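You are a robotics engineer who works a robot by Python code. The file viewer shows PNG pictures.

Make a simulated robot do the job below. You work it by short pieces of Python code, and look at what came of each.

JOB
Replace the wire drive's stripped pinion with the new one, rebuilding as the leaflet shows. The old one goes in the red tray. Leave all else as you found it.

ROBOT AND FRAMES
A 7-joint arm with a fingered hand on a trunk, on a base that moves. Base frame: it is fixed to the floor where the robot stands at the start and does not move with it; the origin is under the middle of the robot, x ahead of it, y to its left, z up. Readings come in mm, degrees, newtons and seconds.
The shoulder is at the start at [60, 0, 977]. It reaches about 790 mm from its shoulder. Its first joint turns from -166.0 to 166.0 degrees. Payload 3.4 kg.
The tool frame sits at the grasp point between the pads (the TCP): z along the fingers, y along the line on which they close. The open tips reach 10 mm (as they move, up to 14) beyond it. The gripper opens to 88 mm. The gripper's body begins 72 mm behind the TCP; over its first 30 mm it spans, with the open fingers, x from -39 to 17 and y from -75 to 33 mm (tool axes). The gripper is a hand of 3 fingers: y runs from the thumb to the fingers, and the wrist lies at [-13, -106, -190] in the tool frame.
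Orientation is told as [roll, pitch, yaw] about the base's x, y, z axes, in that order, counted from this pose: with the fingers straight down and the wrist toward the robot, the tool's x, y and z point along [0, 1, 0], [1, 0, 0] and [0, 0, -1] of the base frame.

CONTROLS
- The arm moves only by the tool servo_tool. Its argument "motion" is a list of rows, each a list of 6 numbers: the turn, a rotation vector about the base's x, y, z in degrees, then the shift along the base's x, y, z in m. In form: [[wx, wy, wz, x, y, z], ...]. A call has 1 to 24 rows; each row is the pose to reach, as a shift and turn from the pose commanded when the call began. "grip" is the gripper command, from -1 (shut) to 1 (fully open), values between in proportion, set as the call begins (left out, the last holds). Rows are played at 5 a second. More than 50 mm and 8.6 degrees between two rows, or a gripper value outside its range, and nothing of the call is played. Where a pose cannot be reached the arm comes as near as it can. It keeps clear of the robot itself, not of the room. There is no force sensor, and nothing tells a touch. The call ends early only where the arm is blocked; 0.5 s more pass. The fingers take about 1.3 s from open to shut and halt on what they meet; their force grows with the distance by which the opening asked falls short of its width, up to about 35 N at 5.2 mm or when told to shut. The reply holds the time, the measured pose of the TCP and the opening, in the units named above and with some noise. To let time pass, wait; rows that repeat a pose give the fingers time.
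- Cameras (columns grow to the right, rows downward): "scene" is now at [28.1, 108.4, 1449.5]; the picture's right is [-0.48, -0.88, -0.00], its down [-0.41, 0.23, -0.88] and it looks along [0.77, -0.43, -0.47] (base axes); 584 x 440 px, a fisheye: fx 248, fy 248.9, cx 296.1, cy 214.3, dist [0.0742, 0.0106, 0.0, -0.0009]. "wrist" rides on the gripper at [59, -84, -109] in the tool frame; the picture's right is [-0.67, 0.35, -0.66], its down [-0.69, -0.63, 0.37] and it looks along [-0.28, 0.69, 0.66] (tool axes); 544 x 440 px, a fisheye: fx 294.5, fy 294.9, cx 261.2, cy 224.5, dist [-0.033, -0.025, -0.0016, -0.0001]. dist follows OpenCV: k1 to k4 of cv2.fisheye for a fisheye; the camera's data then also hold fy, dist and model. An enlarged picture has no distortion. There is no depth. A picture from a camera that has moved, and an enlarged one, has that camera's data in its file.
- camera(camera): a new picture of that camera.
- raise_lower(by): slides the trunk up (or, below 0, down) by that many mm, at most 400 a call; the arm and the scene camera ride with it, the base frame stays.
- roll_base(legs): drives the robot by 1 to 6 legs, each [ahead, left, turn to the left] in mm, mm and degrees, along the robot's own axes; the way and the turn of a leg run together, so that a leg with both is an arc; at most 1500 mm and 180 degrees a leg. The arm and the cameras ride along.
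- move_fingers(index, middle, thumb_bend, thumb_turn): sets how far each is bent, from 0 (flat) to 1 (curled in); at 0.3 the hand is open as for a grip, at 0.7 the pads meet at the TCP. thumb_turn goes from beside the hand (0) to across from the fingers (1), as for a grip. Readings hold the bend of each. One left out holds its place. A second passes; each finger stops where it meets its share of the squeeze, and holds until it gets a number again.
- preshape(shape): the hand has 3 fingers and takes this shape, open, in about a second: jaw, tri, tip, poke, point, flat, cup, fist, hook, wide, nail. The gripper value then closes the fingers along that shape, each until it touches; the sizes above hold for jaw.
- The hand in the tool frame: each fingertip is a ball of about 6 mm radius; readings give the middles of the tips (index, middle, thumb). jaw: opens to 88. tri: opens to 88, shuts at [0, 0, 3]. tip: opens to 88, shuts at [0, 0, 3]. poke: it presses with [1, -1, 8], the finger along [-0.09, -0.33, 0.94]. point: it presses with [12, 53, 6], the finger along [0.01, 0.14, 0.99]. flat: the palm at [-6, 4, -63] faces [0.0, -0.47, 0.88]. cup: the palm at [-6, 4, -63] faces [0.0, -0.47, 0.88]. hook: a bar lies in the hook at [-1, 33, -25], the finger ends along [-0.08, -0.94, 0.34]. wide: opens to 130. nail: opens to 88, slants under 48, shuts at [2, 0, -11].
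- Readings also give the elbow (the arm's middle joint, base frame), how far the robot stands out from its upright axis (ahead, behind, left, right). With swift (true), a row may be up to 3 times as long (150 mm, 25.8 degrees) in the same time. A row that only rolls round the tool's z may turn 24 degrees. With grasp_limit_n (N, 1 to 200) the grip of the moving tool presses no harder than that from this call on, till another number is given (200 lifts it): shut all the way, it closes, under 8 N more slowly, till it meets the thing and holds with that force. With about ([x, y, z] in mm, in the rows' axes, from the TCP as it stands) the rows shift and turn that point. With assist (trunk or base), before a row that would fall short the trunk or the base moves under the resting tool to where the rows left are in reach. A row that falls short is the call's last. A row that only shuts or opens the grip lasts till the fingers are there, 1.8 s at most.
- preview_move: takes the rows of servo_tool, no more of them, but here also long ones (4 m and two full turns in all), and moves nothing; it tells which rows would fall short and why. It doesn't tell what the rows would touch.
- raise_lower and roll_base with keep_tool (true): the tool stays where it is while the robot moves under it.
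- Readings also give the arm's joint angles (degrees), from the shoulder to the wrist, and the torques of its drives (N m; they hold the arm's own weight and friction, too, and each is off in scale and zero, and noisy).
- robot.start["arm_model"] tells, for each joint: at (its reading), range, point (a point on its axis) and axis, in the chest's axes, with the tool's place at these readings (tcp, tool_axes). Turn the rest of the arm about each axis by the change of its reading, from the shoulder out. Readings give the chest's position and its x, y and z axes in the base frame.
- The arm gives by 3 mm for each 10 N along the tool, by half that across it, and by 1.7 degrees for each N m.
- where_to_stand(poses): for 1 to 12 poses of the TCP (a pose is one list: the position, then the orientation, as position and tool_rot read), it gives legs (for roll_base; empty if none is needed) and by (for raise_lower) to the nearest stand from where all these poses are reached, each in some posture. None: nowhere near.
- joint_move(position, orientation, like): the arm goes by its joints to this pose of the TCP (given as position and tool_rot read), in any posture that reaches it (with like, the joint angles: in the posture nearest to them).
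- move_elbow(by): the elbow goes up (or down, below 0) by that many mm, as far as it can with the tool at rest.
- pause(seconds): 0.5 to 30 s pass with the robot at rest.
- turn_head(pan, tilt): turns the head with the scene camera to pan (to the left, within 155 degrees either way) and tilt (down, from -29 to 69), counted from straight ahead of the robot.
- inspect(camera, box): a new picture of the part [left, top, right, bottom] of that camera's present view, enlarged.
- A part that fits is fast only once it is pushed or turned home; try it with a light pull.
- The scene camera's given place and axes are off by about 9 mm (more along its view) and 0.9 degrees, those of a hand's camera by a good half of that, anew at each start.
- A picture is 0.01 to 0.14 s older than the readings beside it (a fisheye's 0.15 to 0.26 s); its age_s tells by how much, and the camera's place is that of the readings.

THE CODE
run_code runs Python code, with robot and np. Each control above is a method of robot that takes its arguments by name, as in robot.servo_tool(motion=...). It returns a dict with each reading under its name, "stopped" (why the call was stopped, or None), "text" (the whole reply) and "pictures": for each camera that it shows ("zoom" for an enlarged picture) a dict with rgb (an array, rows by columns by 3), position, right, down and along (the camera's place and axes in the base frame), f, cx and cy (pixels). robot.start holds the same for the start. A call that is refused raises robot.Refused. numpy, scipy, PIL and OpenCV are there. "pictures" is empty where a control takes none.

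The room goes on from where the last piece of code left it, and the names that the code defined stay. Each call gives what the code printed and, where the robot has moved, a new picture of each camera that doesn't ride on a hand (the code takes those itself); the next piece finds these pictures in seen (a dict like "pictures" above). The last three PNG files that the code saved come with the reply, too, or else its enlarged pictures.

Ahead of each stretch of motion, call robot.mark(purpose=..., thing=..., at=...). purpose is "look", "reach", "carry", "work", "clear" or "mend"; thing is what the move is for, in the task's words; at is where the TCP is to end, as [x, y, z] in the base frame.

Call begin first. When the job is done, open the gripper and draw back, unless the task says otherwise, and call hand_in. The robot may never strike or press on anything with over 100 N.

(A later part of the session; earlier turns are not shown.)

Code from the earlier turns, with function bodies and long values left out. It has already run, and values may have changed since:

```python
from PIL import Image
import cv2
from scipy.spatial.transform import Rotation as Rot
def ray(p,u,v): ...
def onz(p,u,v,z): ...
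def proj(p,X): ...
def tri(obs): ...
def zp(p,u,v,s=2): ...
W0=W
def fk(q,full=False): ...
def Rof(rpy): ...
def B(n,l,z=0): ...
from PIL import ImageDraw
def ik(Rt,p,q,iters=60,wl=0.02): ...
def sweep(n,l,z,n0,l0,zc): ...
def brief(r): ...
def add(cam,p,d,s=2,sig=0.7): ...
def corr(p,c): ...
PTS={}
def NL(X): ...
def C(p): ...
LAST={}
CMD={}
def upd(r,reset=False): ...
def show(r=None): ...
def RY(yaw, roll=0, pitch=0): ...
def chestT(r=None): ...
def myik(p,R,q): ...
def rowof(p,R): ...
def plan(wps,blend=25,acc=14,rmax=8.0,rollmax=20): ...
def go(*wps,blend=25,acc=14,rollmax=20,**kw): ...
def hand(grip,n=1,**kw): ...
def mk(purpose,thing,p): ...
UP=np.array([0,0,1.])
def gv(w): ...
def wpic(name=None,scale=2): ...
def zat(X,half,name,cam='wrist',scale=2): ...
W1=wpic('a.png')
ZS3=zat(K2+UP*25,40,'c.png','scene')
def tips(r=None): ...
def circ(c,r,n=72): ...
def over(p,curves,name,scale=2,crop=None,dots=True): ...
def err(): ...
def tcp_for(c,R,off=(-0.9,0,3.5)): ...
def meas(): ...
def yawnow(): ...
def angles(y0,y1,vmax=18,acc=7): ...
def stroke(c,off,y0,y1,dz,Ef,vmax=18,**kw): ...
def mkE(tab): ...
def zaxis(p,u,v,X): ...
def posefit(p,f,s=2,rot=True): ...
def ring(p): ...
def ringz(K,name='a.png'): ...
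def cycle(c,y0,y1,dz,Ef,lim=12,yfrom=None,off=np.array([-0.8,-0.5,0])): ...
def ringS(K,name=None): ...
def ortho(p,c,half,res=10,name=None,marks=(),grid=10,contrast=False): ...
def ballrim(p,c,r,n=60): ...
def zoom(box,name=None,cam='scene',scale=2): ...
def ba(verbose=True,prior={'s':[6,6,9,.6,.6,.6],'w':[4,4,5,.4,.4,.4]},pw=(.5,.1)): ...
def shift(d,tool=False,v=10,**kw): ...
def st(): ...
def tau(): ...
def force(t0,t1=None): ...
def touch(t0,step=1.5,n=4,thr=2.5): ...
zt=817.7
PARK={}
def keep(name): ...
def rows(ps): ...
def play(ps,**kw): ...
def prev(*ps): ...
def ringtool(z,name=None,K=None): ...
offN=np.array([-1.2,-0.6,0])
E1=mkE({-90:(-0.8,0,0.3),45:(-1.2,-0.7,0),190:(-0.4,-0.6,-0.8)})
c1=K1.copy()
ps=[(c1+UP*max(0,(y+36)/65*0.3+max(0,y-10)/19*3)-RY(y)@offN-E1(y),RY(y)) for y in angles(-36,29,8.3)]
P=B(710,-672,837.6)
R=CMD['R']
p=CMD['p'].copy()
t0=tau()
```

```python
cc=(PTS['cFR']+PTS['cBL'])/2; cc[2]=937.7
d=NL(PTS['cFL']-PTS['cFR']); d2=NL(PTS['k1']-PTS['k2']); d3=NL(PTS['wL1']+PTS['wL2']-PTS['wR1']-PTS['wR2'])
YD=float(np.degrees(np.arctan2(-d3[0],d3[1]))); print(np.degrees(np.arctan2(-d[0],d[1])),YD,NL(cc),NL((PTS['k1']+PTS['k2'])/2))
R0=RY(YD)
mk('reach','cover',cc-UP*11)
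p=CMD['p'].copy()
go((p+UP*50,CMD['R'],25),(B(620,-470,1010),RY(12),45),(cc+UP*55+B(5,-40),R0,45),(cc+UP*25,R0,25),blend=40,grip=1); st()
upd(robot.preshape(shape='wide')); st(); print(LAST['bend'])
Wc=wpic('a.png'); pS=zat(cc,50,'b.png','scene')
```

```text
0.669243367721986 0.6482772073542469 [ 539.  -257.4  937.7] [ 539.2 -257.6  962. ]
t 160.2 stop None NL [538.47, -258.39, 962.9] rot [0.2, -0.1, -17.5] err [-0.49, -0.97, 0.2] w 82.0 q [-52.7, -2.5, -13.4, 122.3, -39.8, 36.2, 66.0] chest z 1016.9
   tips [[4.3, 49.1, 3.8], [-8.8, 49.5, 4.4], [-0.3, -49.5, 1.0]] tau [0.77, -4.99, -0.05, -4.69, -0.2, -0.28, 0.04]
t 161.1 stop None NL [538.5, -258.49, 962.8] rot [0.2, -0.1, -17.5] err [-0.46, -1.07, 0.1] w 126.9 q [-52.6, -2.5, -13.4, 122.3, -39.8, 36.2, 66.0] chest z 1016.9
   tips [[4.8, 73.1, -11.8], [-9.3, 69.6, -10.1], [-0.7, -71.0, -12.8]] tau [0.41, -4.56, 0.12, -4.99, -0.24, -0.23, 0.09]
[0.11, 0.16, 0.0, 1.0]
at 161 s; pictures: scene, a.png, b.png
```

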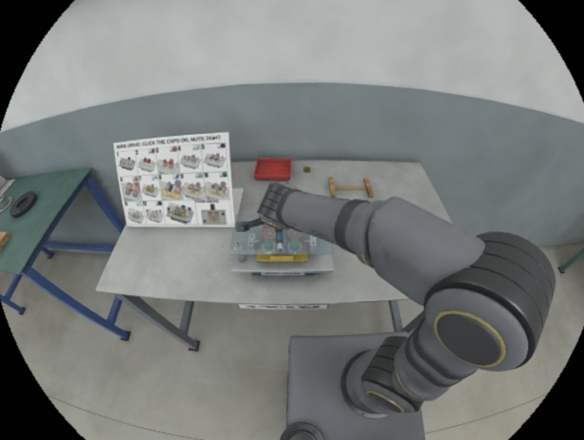

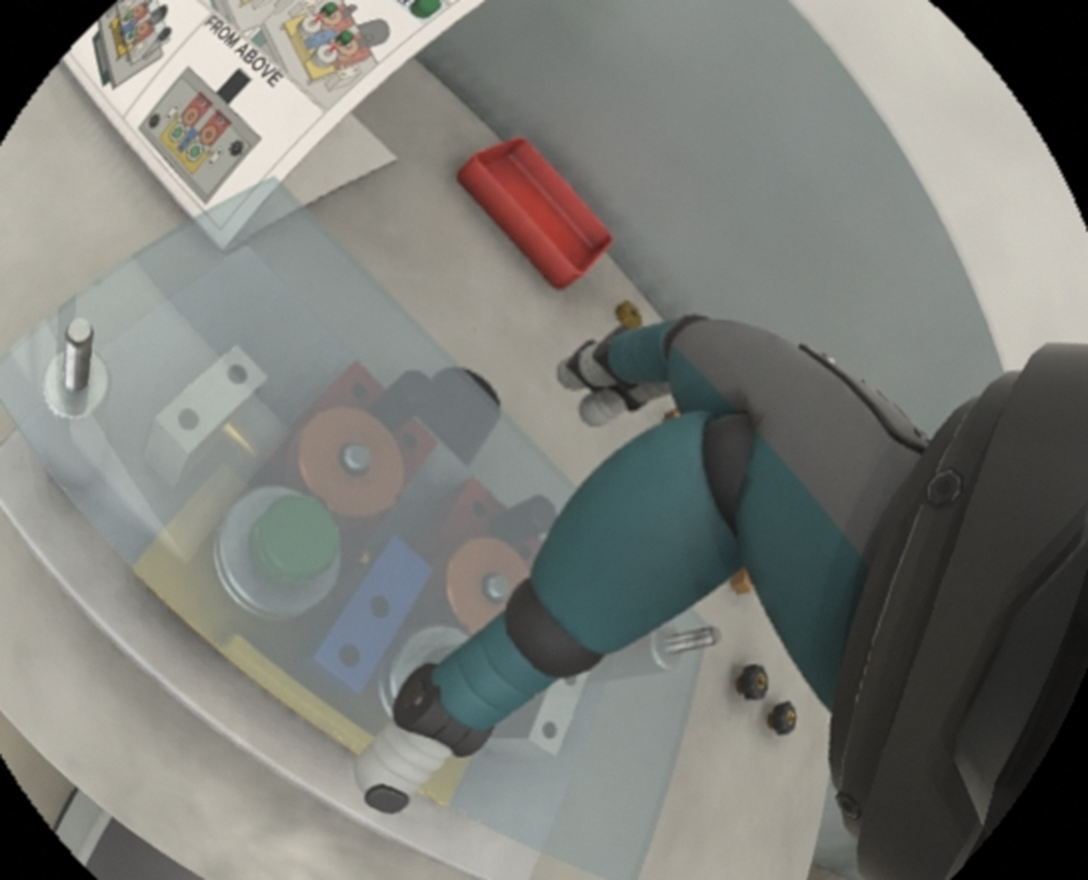

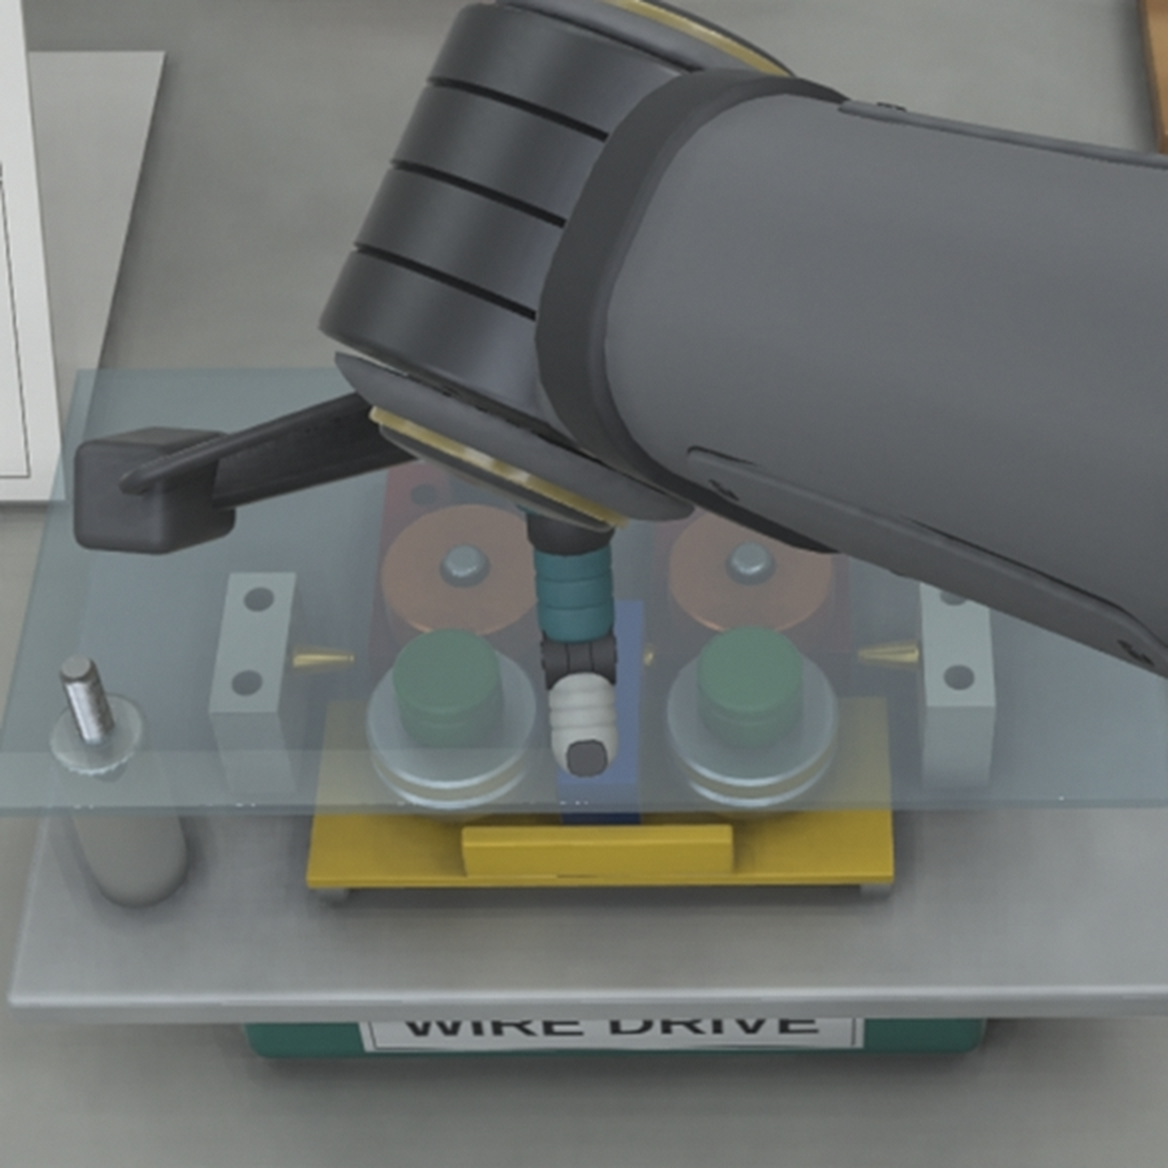

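```python
pm,Rm=meas()
def intool(p,pm,Rm):
    q=C(p); q=dict(q); q['position']=Rm.T@(q['position']-pm)
    for k in ('right','down','along'): q[k]=Rm.T@q[k]
    return q
def sideview(p,pm,Rm,x0,ys,zs,name,res=8,tp=None):
    q=intool(p,pm,Rm); Y,Z=np.meshgrid(np.arange(ys[0],ys[1],1/res),np.arange(zs[0],zs[1],1/res))
    X=np.stack([x0+0*Y,Y,Z],-1).reshape(-1,3); uv=proj(q,X).astype(np.float32).reshape(*Y.shape,2)
    im=Image.fromarray(cv2.remap(p['rgb'],uv[...,0],uv[...,1],cv2.INTER_CUBIC)); d=ImageDraw.Draw(im)
    for y in range(ys[0],ys[1],10):
        for z in range(zs[0],zs[1],10):
            u,v=(y-ys[0])*res,(z-zs[0])*res; d.line([u-3,v,u+3,v],fill='cyan'); d.line([u,v-3,u,v+3],fill='cyan')
    for t in tp or []:
        u,v=(t[1]-ys[0])*res,(t[2]-zs[0])*res; d.ellipse([u-6*res,v-6*res,u+6*res,v+6*res],outline='red')
    if name: im.save(name)
    return im
pT=zat(pm+Rm@np.array([0,-55,-25]),70,None); pF=zat(pm+Rm@np.array([5,62,-25]),45,None)
a=sideview(pT,pm,Rm,0,(-90,-10),(-70,10),None,tp=LAST['fingertips'])
b=sideview(pF,pm,Rm,5,(20,100),(-70,10),None,tp=LAST['fingertips'][:1])
c=sideview(W0,np.array(robot.start['position']),Rof(robot.start['tool_rot']),0,(-80,80),(-70,20),None,tp=robot.start['fingertips'])
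im=Image.new('RGB',(1280,1360)); im.paste(a,(0,0)); im.paste(b,(640,0)); im.paste(c,(0,640)); im.save('a.png')
Image.fromarray(pF['rgb']).resize((1088,1088)).save('b.png')
```

```text
at 161 s; pictures: a.png, b.png
```

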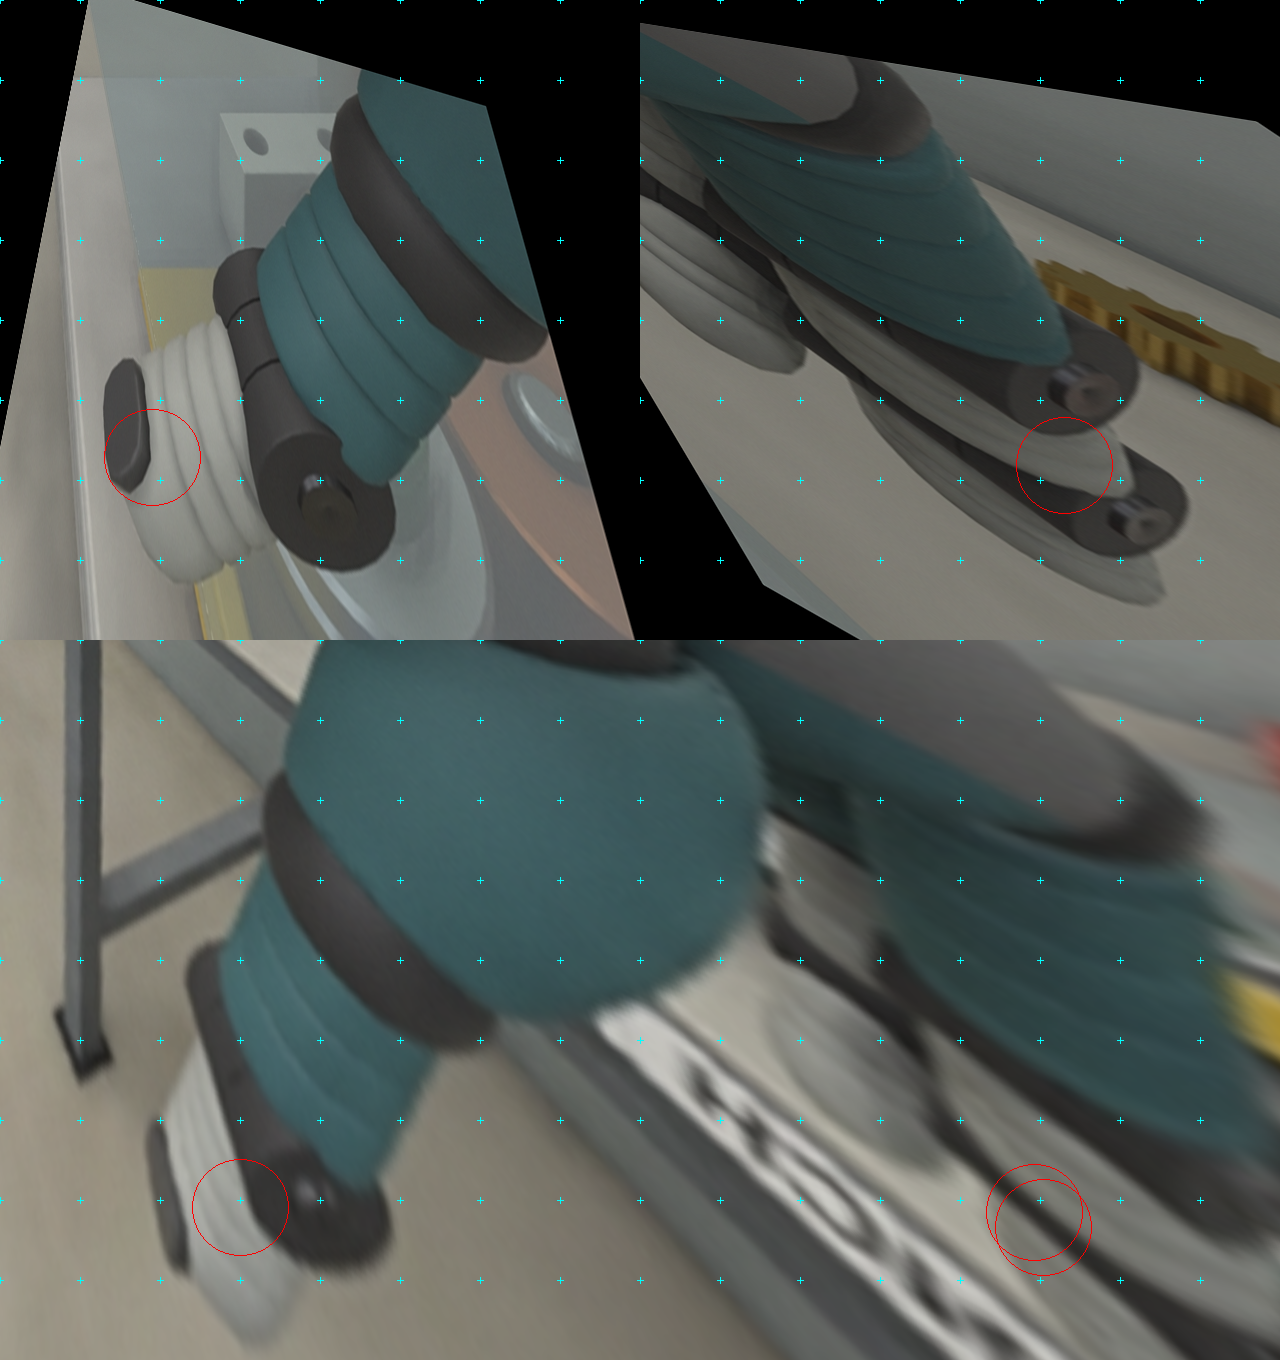

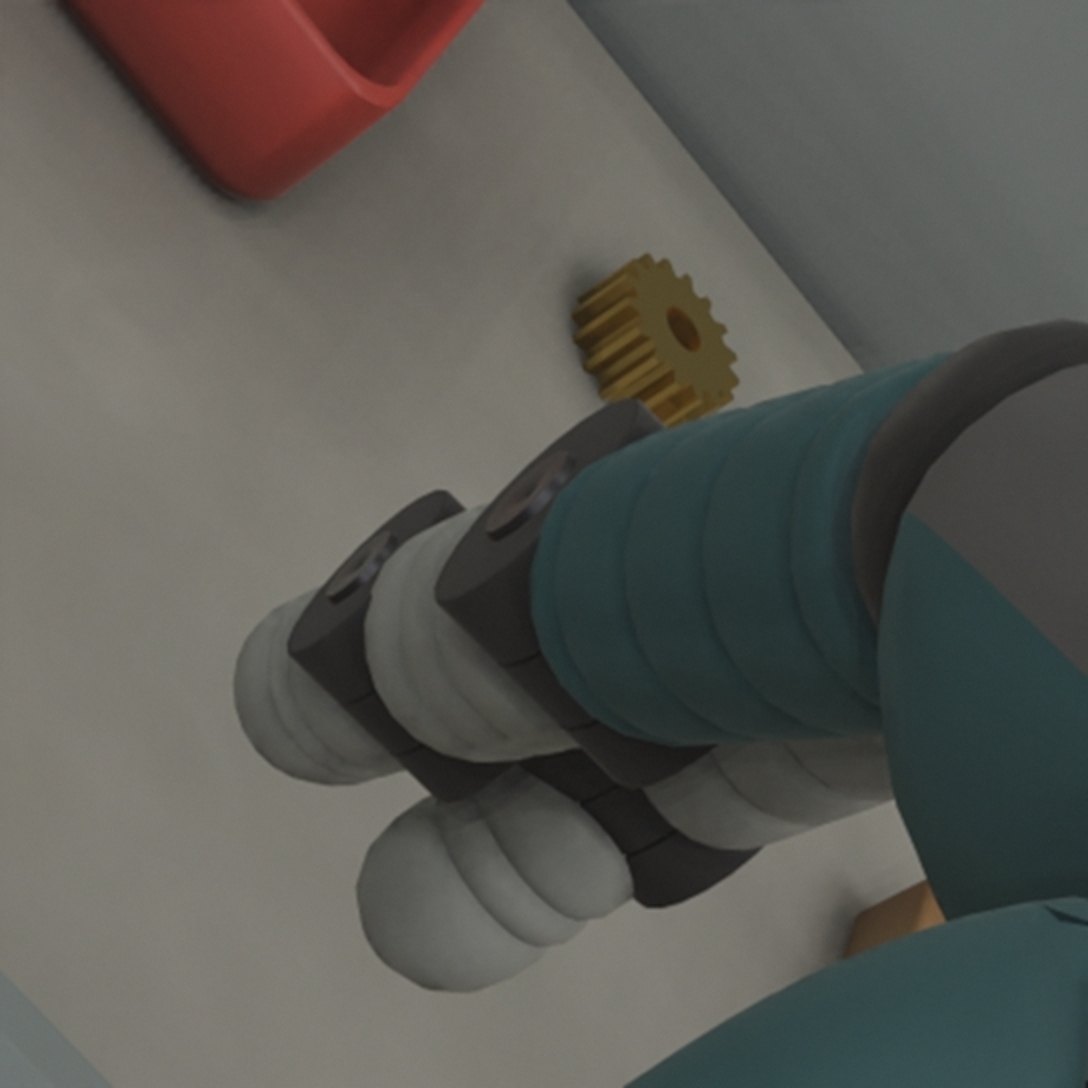

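```python
pm3=np.array(B(585.24,-364.47,999.7)); Rm3=Rof([0.1,-0.1,-128.1])
def onx(p,pm_,Rm_,u,v,x0):
    o,d=ray(*zp(intool(p,pm_,Rm_),u,v)); return o+d*(x0-o[0])/d[0]
for n,u,v,x in [('mMCP',775,310,-13),('mPIP',862,525,-18),('mDIP',818,620,-16),('mtip',757,622,-9),('tMCP',395,285,0),('tIP',370,435,-8),('ttip',394,488,0)]:
    print(n,onx(ZS3,pm3,Rm3,u,v,x))
print('wide index caps',onx(pF,pm,Rm,528,497,13),onx(pF,pm,Rm,360,568,12),'tip',onx(pF,pm,Rm,325,695,4.8))
print('open index caps',onx(W0,np.array(robot.start['position']),Rof(robot.start['tool_rot']),580,370,13),onx(W0,np.array(robot.start['position']),Rof(robot.start['tool_rot']),538,403,12))
print('58 index caps',onx(W1,B(544.56,-394.67,1030.9),Rof([-0.1,0,-18.5]),578,375,13),onx(W1,B(544.56,-394.67,1030.9),Rof([-0.1,0,-18.5]),533,409,12))
print('wide thumb cap',onx(Wc,pm,Rm,420,700,8),'open',onx(W0,np.array(robot.start['position']),Rof(robot.start['tool_rot']),424,662,8))
Image.fromarray(pT['rgb']).resize((1088,1088)).save('b.png')
```

```text
mMCP [-13.   29.2 -70. ]
mPIP [-18.   49.  -33.6]
mDIP [-16.   44.5  -7.2]
mtip [-9.  33.6  4.5]
tMCP [  0.  -36.4 -44.3]
tIP [ -8.  -37.3 -16.1]
ttip [  0.  -34.9   3.8]
wide index caps [ 13.   47.4 -37.5] [ 12.   57.  -21.5] tip [ 4.8 64.4 -9.2]
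open index caps [ 13.   37.2 -28.5] [ 12.   35.1 -11.7]
58 index caps [ 13.   44.9 -25. ] [12.  43.2 -5.9]
wide thumb cap [  8.  -56.4 -26.2] open [  8.  -49.1 -18.7]
at 161 s; pictures: b.png
```

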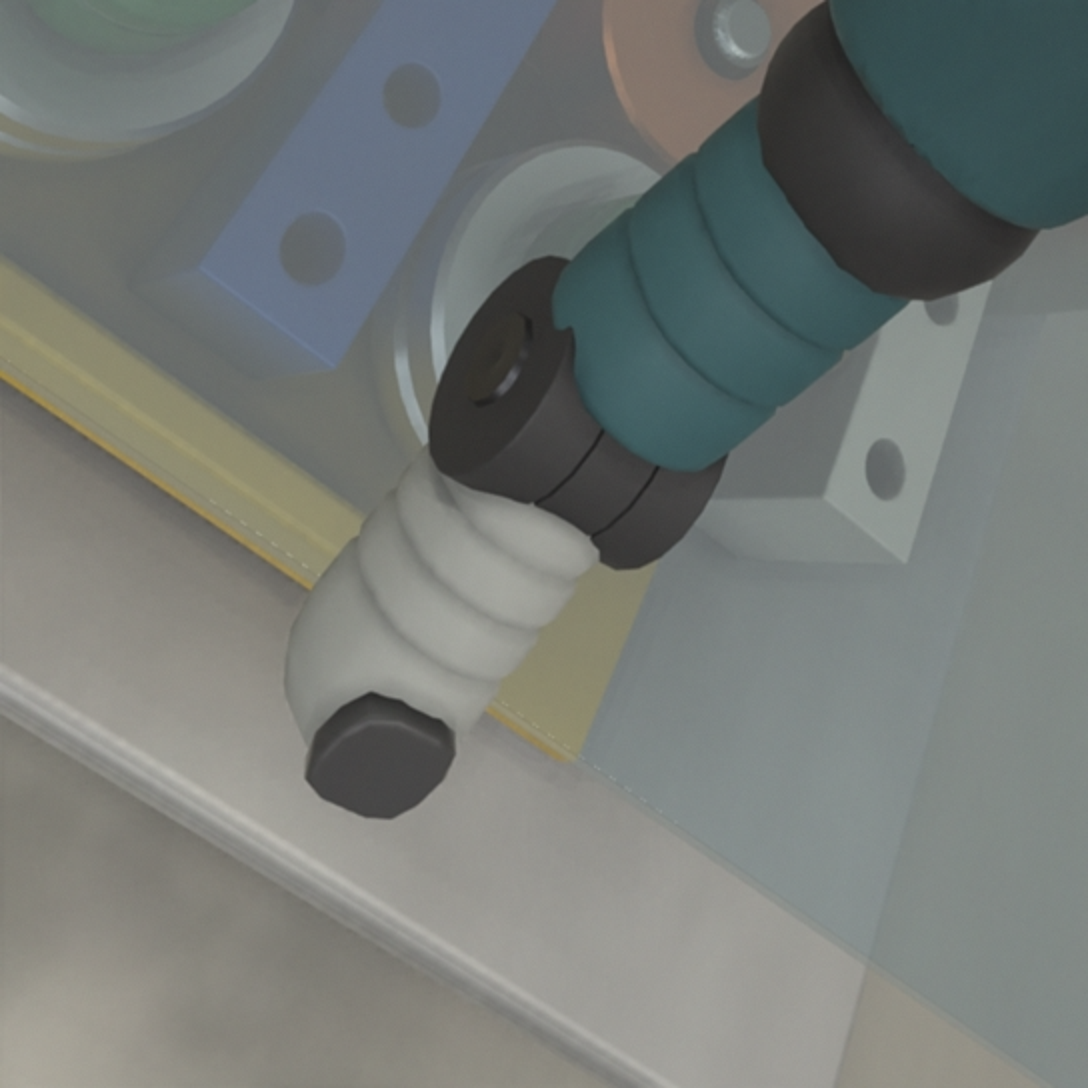

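```python
upd(robot.move_fingers(index=0.02,middle=0.04,thumb_bend=0.15)); st(); print(LAST['bend'])
pm,Rm=meas()
pF=zat(pm+Rm@np.array([0,68,-25]),45,'a.png'); pT=zat(pm+Rm@np.array([0,-55,-20]),60,'b.png')
print(proj(C(pF),tips()[:2])*2+.5)
```

```text
t 162.6 stop None NL [538.5, -258.49, 962.8] rot [0.2, -0.1, -17.5] err [-0.46, -1.07, 0.1] w 125.0 q [-52.6, -2.5, -13.4, 122.3, -39.8, 36.2, 66.0] chest z 1016.9
   tips [[9.1, 79.4, -19.2], [-9.4, 74.1, -5.5], [-11.4, -57.5, -3.6]] tau [0.43, -4.49, 0.1, -4.97, -0.22, -0.23, 0.08]
[0.02, 0.13, 0.2, 1.0]
[[390.7 417.3]
 [393.7 793.9]]
at 163 s; pictures: scene, a.png, b.png
```

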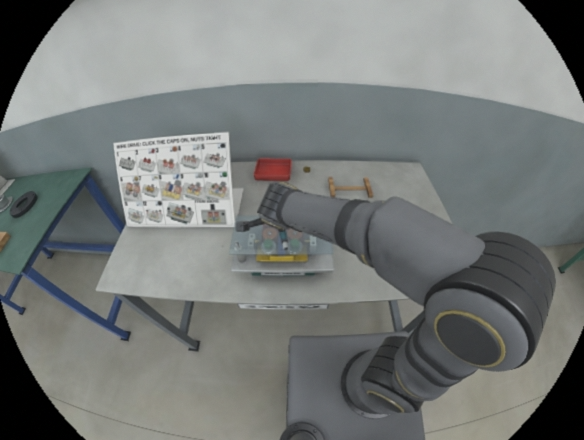

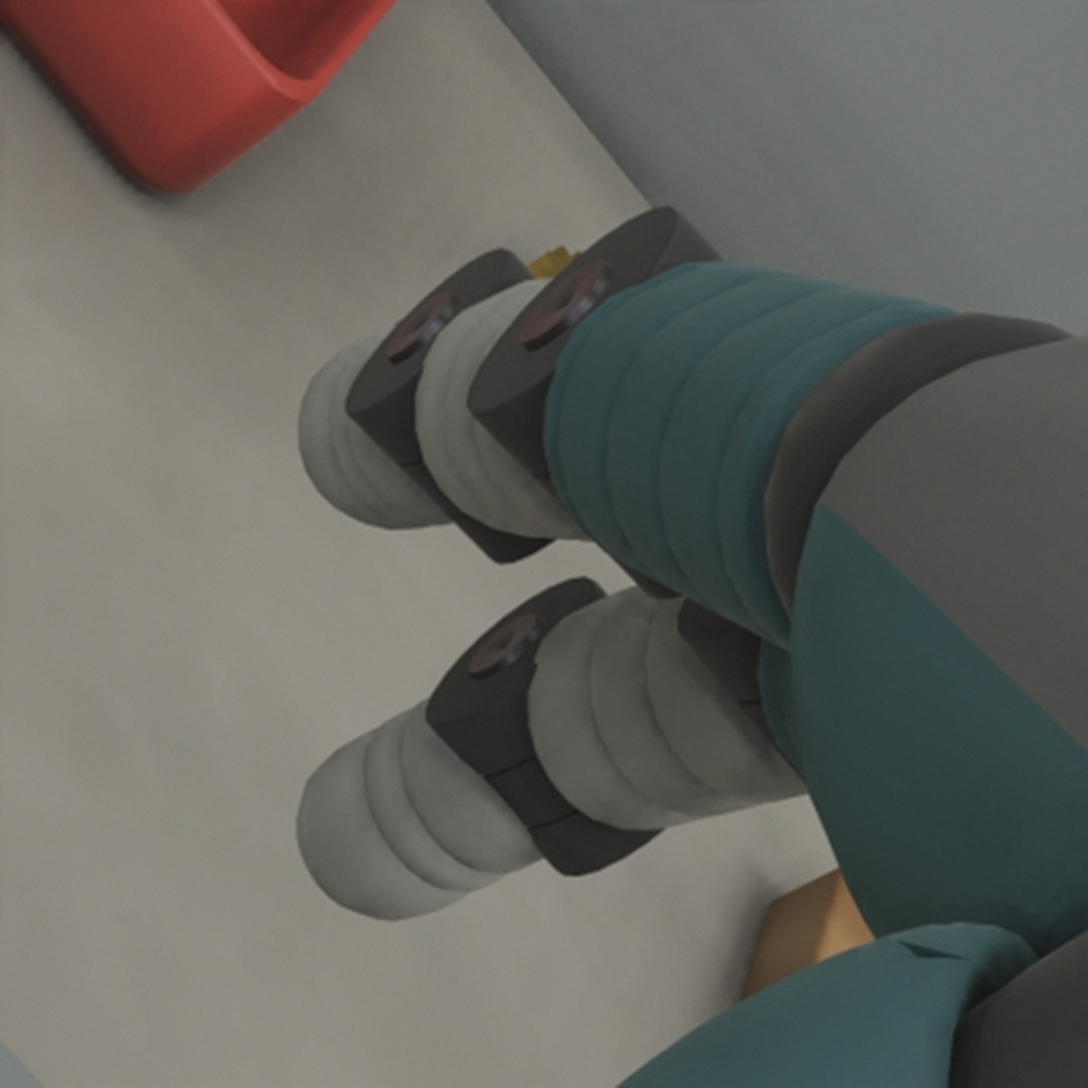

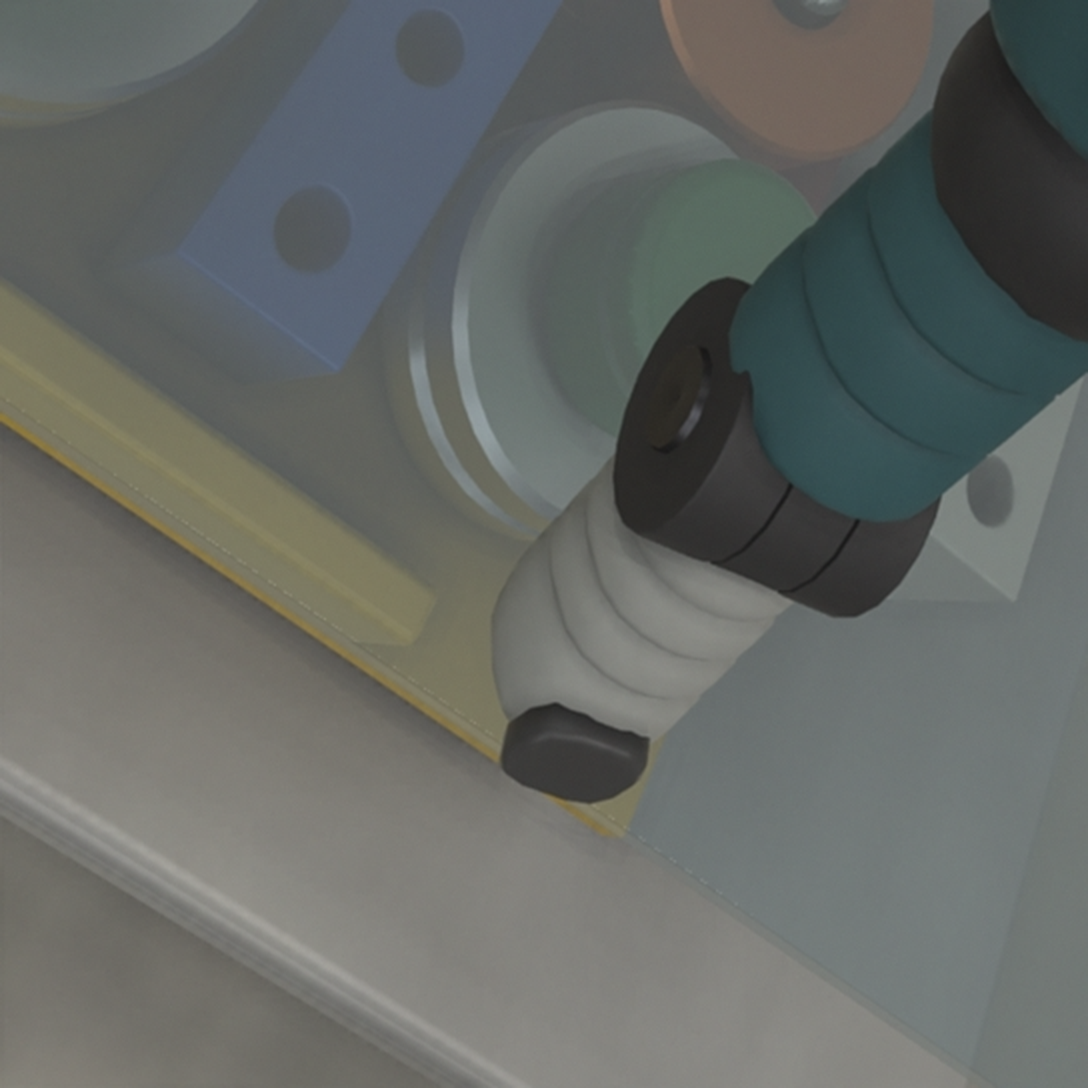

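```python
for x in (-1,-2,-3): print('mid DIP',onx(pF,pm,Rm,503,645,x),'tip',onx(pF,pm,Rm,392,822,x-7.3))
for x in (16,17,18): print('idx PIP',onx(pF,pm,Rm,567,303,x+1),'DIP',onx(pF,pm,Rm,420,326,x),'tip',onx(pF,pm,Rm,390,435,x-7.3))
for x in (1,-1,-3): print('thumb IP',onx(pT,pm,Rm,678,398,x))
pS=zat(pm+Rm@np.array([0,-55,-20]),25,'c.png','scene')
```

```text
mid DIP [ -1.   63.5 -24.6] tip [-8.3 67.3 -8.8]
mid DIP [ -2.   66.3 -22.9] tip [-9.3 69.8 -7. ]
mid DIP [ -3.   69.2 -21.2] tip [-10.3  72.4  -5.2]
idx PIP [ 17.   47.8 -48.2] DIP [ 16.   64.8 -32.4] tip [  8.7  77.6 -19.4]
idx PIP [ 18.   43.9 -50.1] DIP [ 17.   60.6 -34.8] tip [  9.7  73.8 -21.7]
idx PIP [ 19.   40.  -52.1] DIP [ 18.   56.4 -37.1] tip [ 10.7  70.  -23.9]
thumb IP [  1.  -53.3 -26.9]
thumb IP [ -1.  -52.  -23.4]
thumb IP [ -3.  -50.6 -20. ]
at 163 s; pictures: c.png
```

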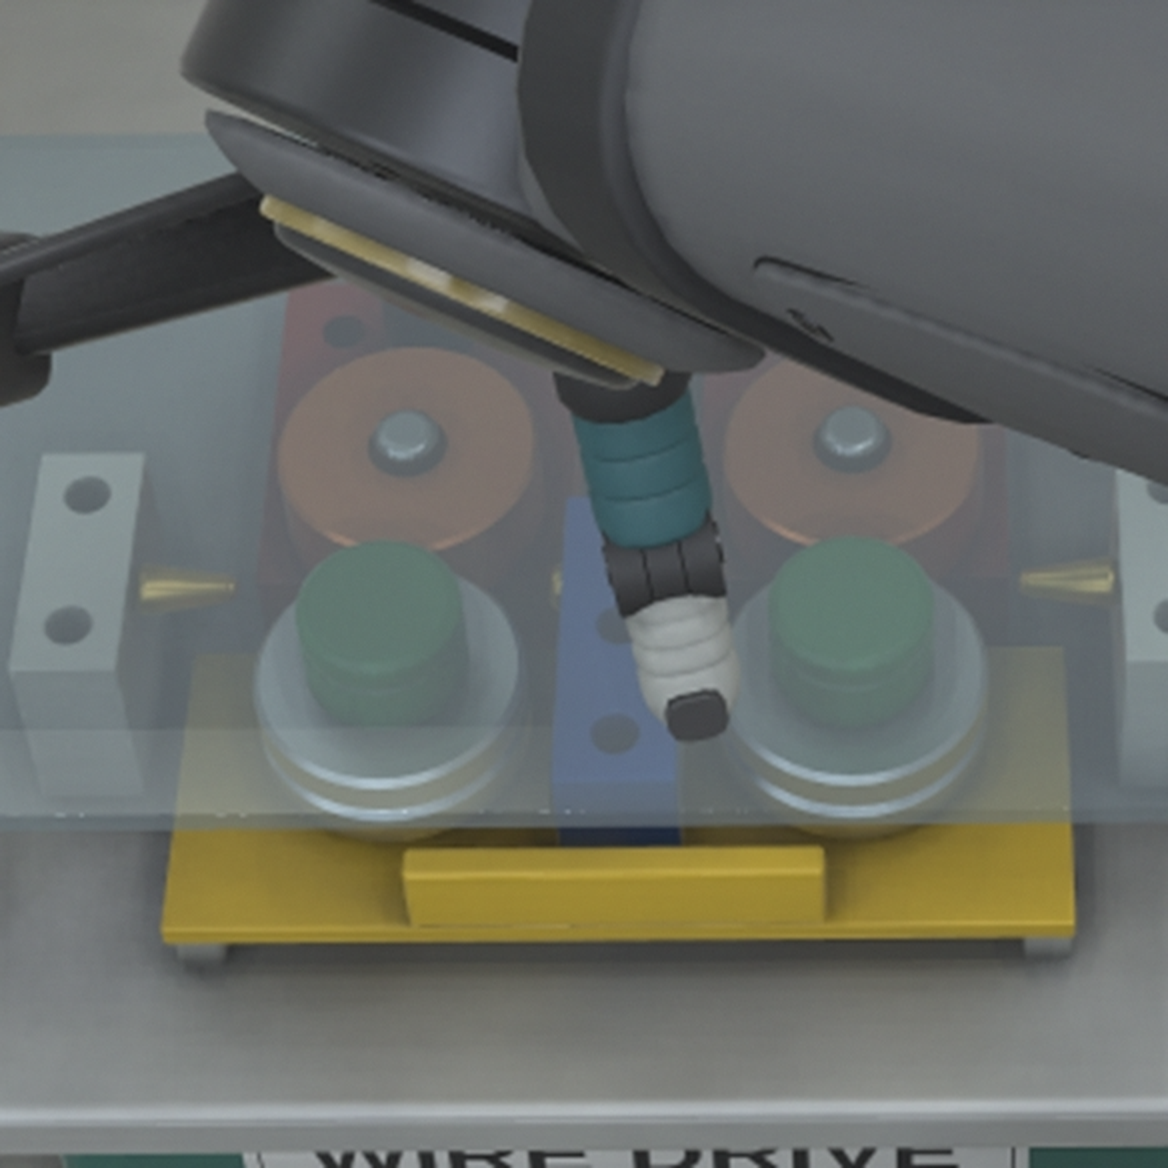

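```python
upd(robot.move_fingers(index=0.0,middle=0.0,thumb_bend=0.04)); st(); print(LAST['bend'])
pF=zat(pm+Rm@np.array([0,68,-25]),45,None); pT=zat(pm+Rm@np.array([0,-55,-20]),60,None)
im=Image.new('RGB',(1088,544)); im.paste(Image.fromarray(pF['rgb']),(0,0)); im.paste(Image.fromarray(pT['rgb']),(544,0)); im.save('a.png')
```

```text
t 163.9 stop None NL [538.5, -258.49, 962.8] rot [0.2, -0.1, -17.5] err [-0.46, -1.07, 0.1] w 130.9 q [-52.6, -2.5, -13.4, 122.3, -39.8, 36.2, 66.0] chest z 1016.9
   tips [[10.1, 80.6, -20.9], [-8.7, 87.7, -15.3], [-13.4, -61.7, -6.4]] tau [0.4, -4.57, 0.14, -5.1, -0.21, -0.22, 0.09]
[0.0, 0.01, 0.09, 1.0]
at 164 s; pictures: scene, a.png
```

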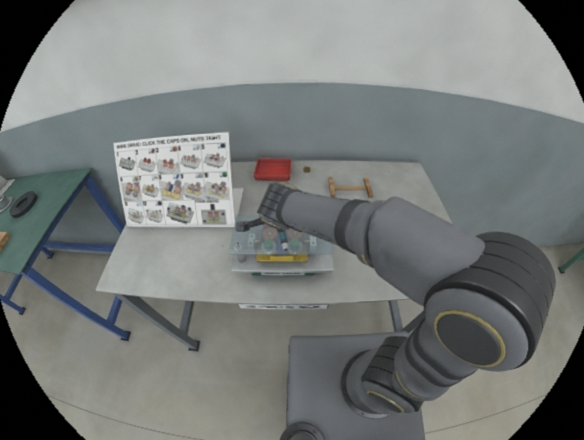

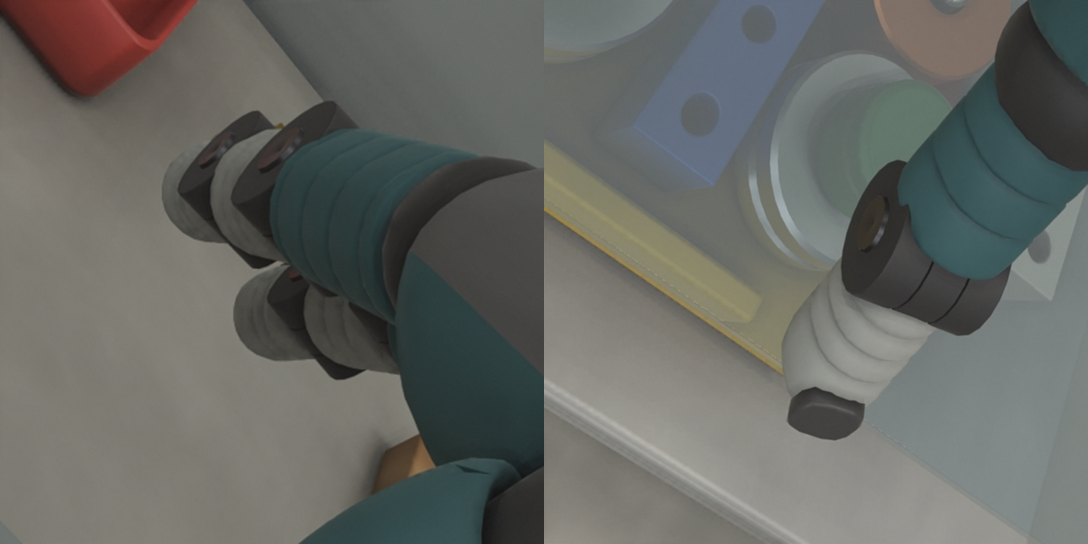

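```python
ZW8=zat(B(530,-225,920),115,'a.png')
ZS8=zat(B(540,-257,930),55,None,'scene')
```

```text
at 164 s; pictures: a.png
```

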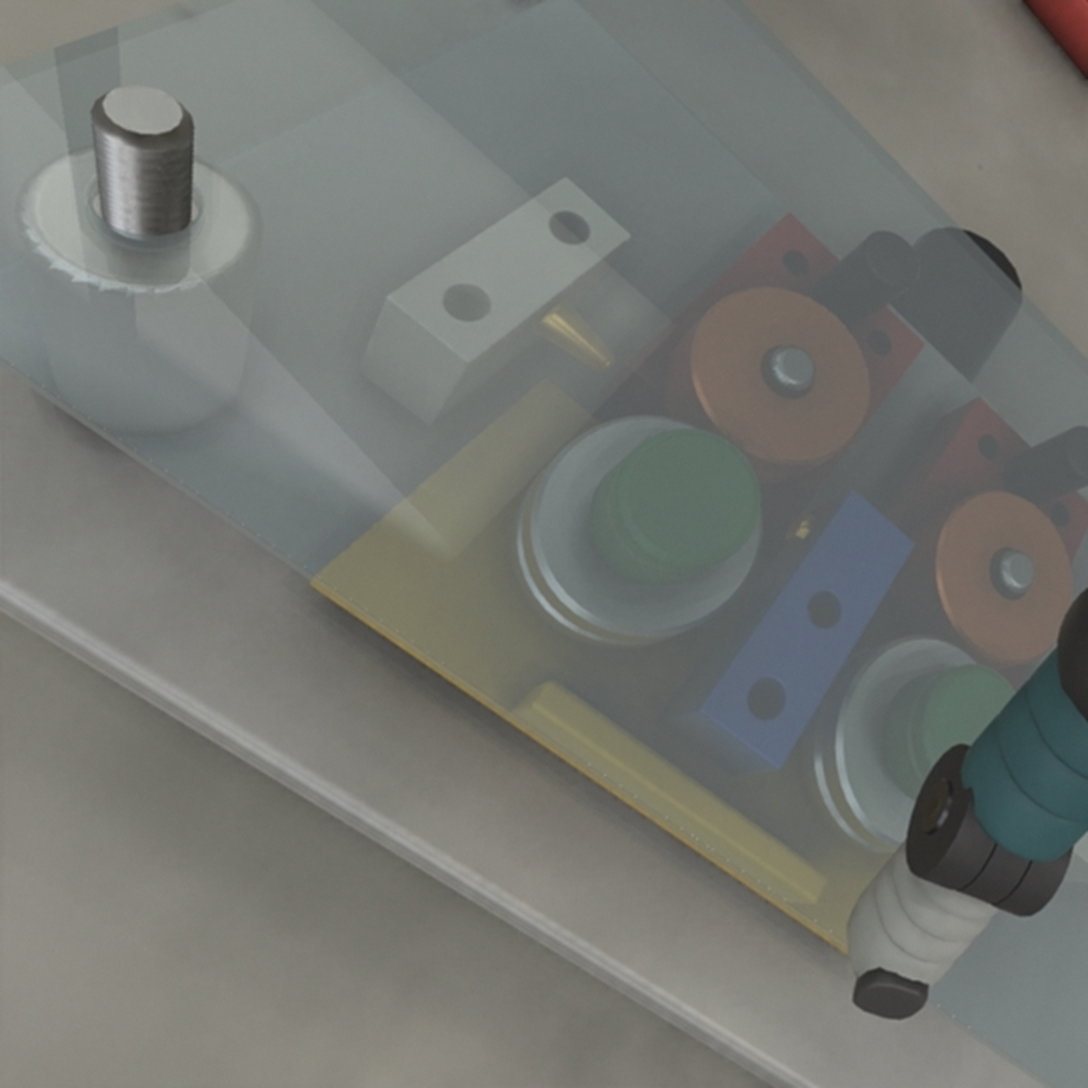

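```python
f8=dict(wL1=(467,302),wL2=(570,228),pL=(792,368),pR=(1016,572),b1=(766,698),b2=(824,609),rLL=(796,262),rRL=(990,447),rRR=(1060,512),bBL=(858,492),bBR=(913,545),yFL=(312,580),sp=(980,167))
dx=posefit(ZW8,f8); add('w',ZW8,f8,sig=1)
print('stud top',zaxis(ZW8,143,110,PTS['k1']))
def Rx(a): return Rot.from_euler('x',a,degrees=True).as_matrix()
RC=R0@Rx(1.8); offC=np.array([-10.9,10.35,-6.5])
Tc=cc-R0@offC
print(NL(Tc)); E=err()+dx[:3]
go((Tc-E+UP*14-B(1,0),RC,12),(Tc-E,RC,6),blend=6); st()
pm,Rm=meas(); print('tips NL',[NL(t) for t in tips()])
pT=zat(pm+Rm@np.array([-10,-55,-10]),60,'a.png'); pF=zat(pm+Rm@np.array([0,72,-15]),45,'b.png'); pS=zat(tips()[2],25,'c.png','scene')
```

```text
true-reading [0.04, 0.73, -0.33] [-0.13, 0.05, -0.08] res [-0.4, 0.1, -0.7, -0.3, 1.1, -0.4, 1.1, -0.4, 0.1, 0.8, 0.1, 0.4, 0.2, 0.5, -0.7, -0.4, -0.3, 1.0, -2.1, -0.5, 0.5, -0.0, 0.9, -0.6, 0.0, -0.0]
stud top (np.float64(959.9098361280106), np.float64(0.7150352033018046))
[ 528.5 -246.6  931.2]
t 165.4 stop None NL [528.97, -248.16, 932.3] rot [0.1, 1.8, -17.5] err [0.06, -1.85, 0.87] w 130.9 q [-53.1, 1.3, -12.2, 123.8, -41.1, 33.6, 70.6] chest z 1016.9
   tips [[10.1, 80.6, -20.9], [-9.7, 89.5, -16.6], [-13.4, -61.7, -6.4]] tau [0.54, -4.59, -0.08, -4.47, -0.28, -0.25, 0.11]
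tips NL [array([ 610. , -237. ,  950.7]), array([ 619.1, -256.6,  946.1]), array([ 467.7, -262.4,  940.6])]
at 165 s; pictures: scene, a.png, b.png, c.png
```

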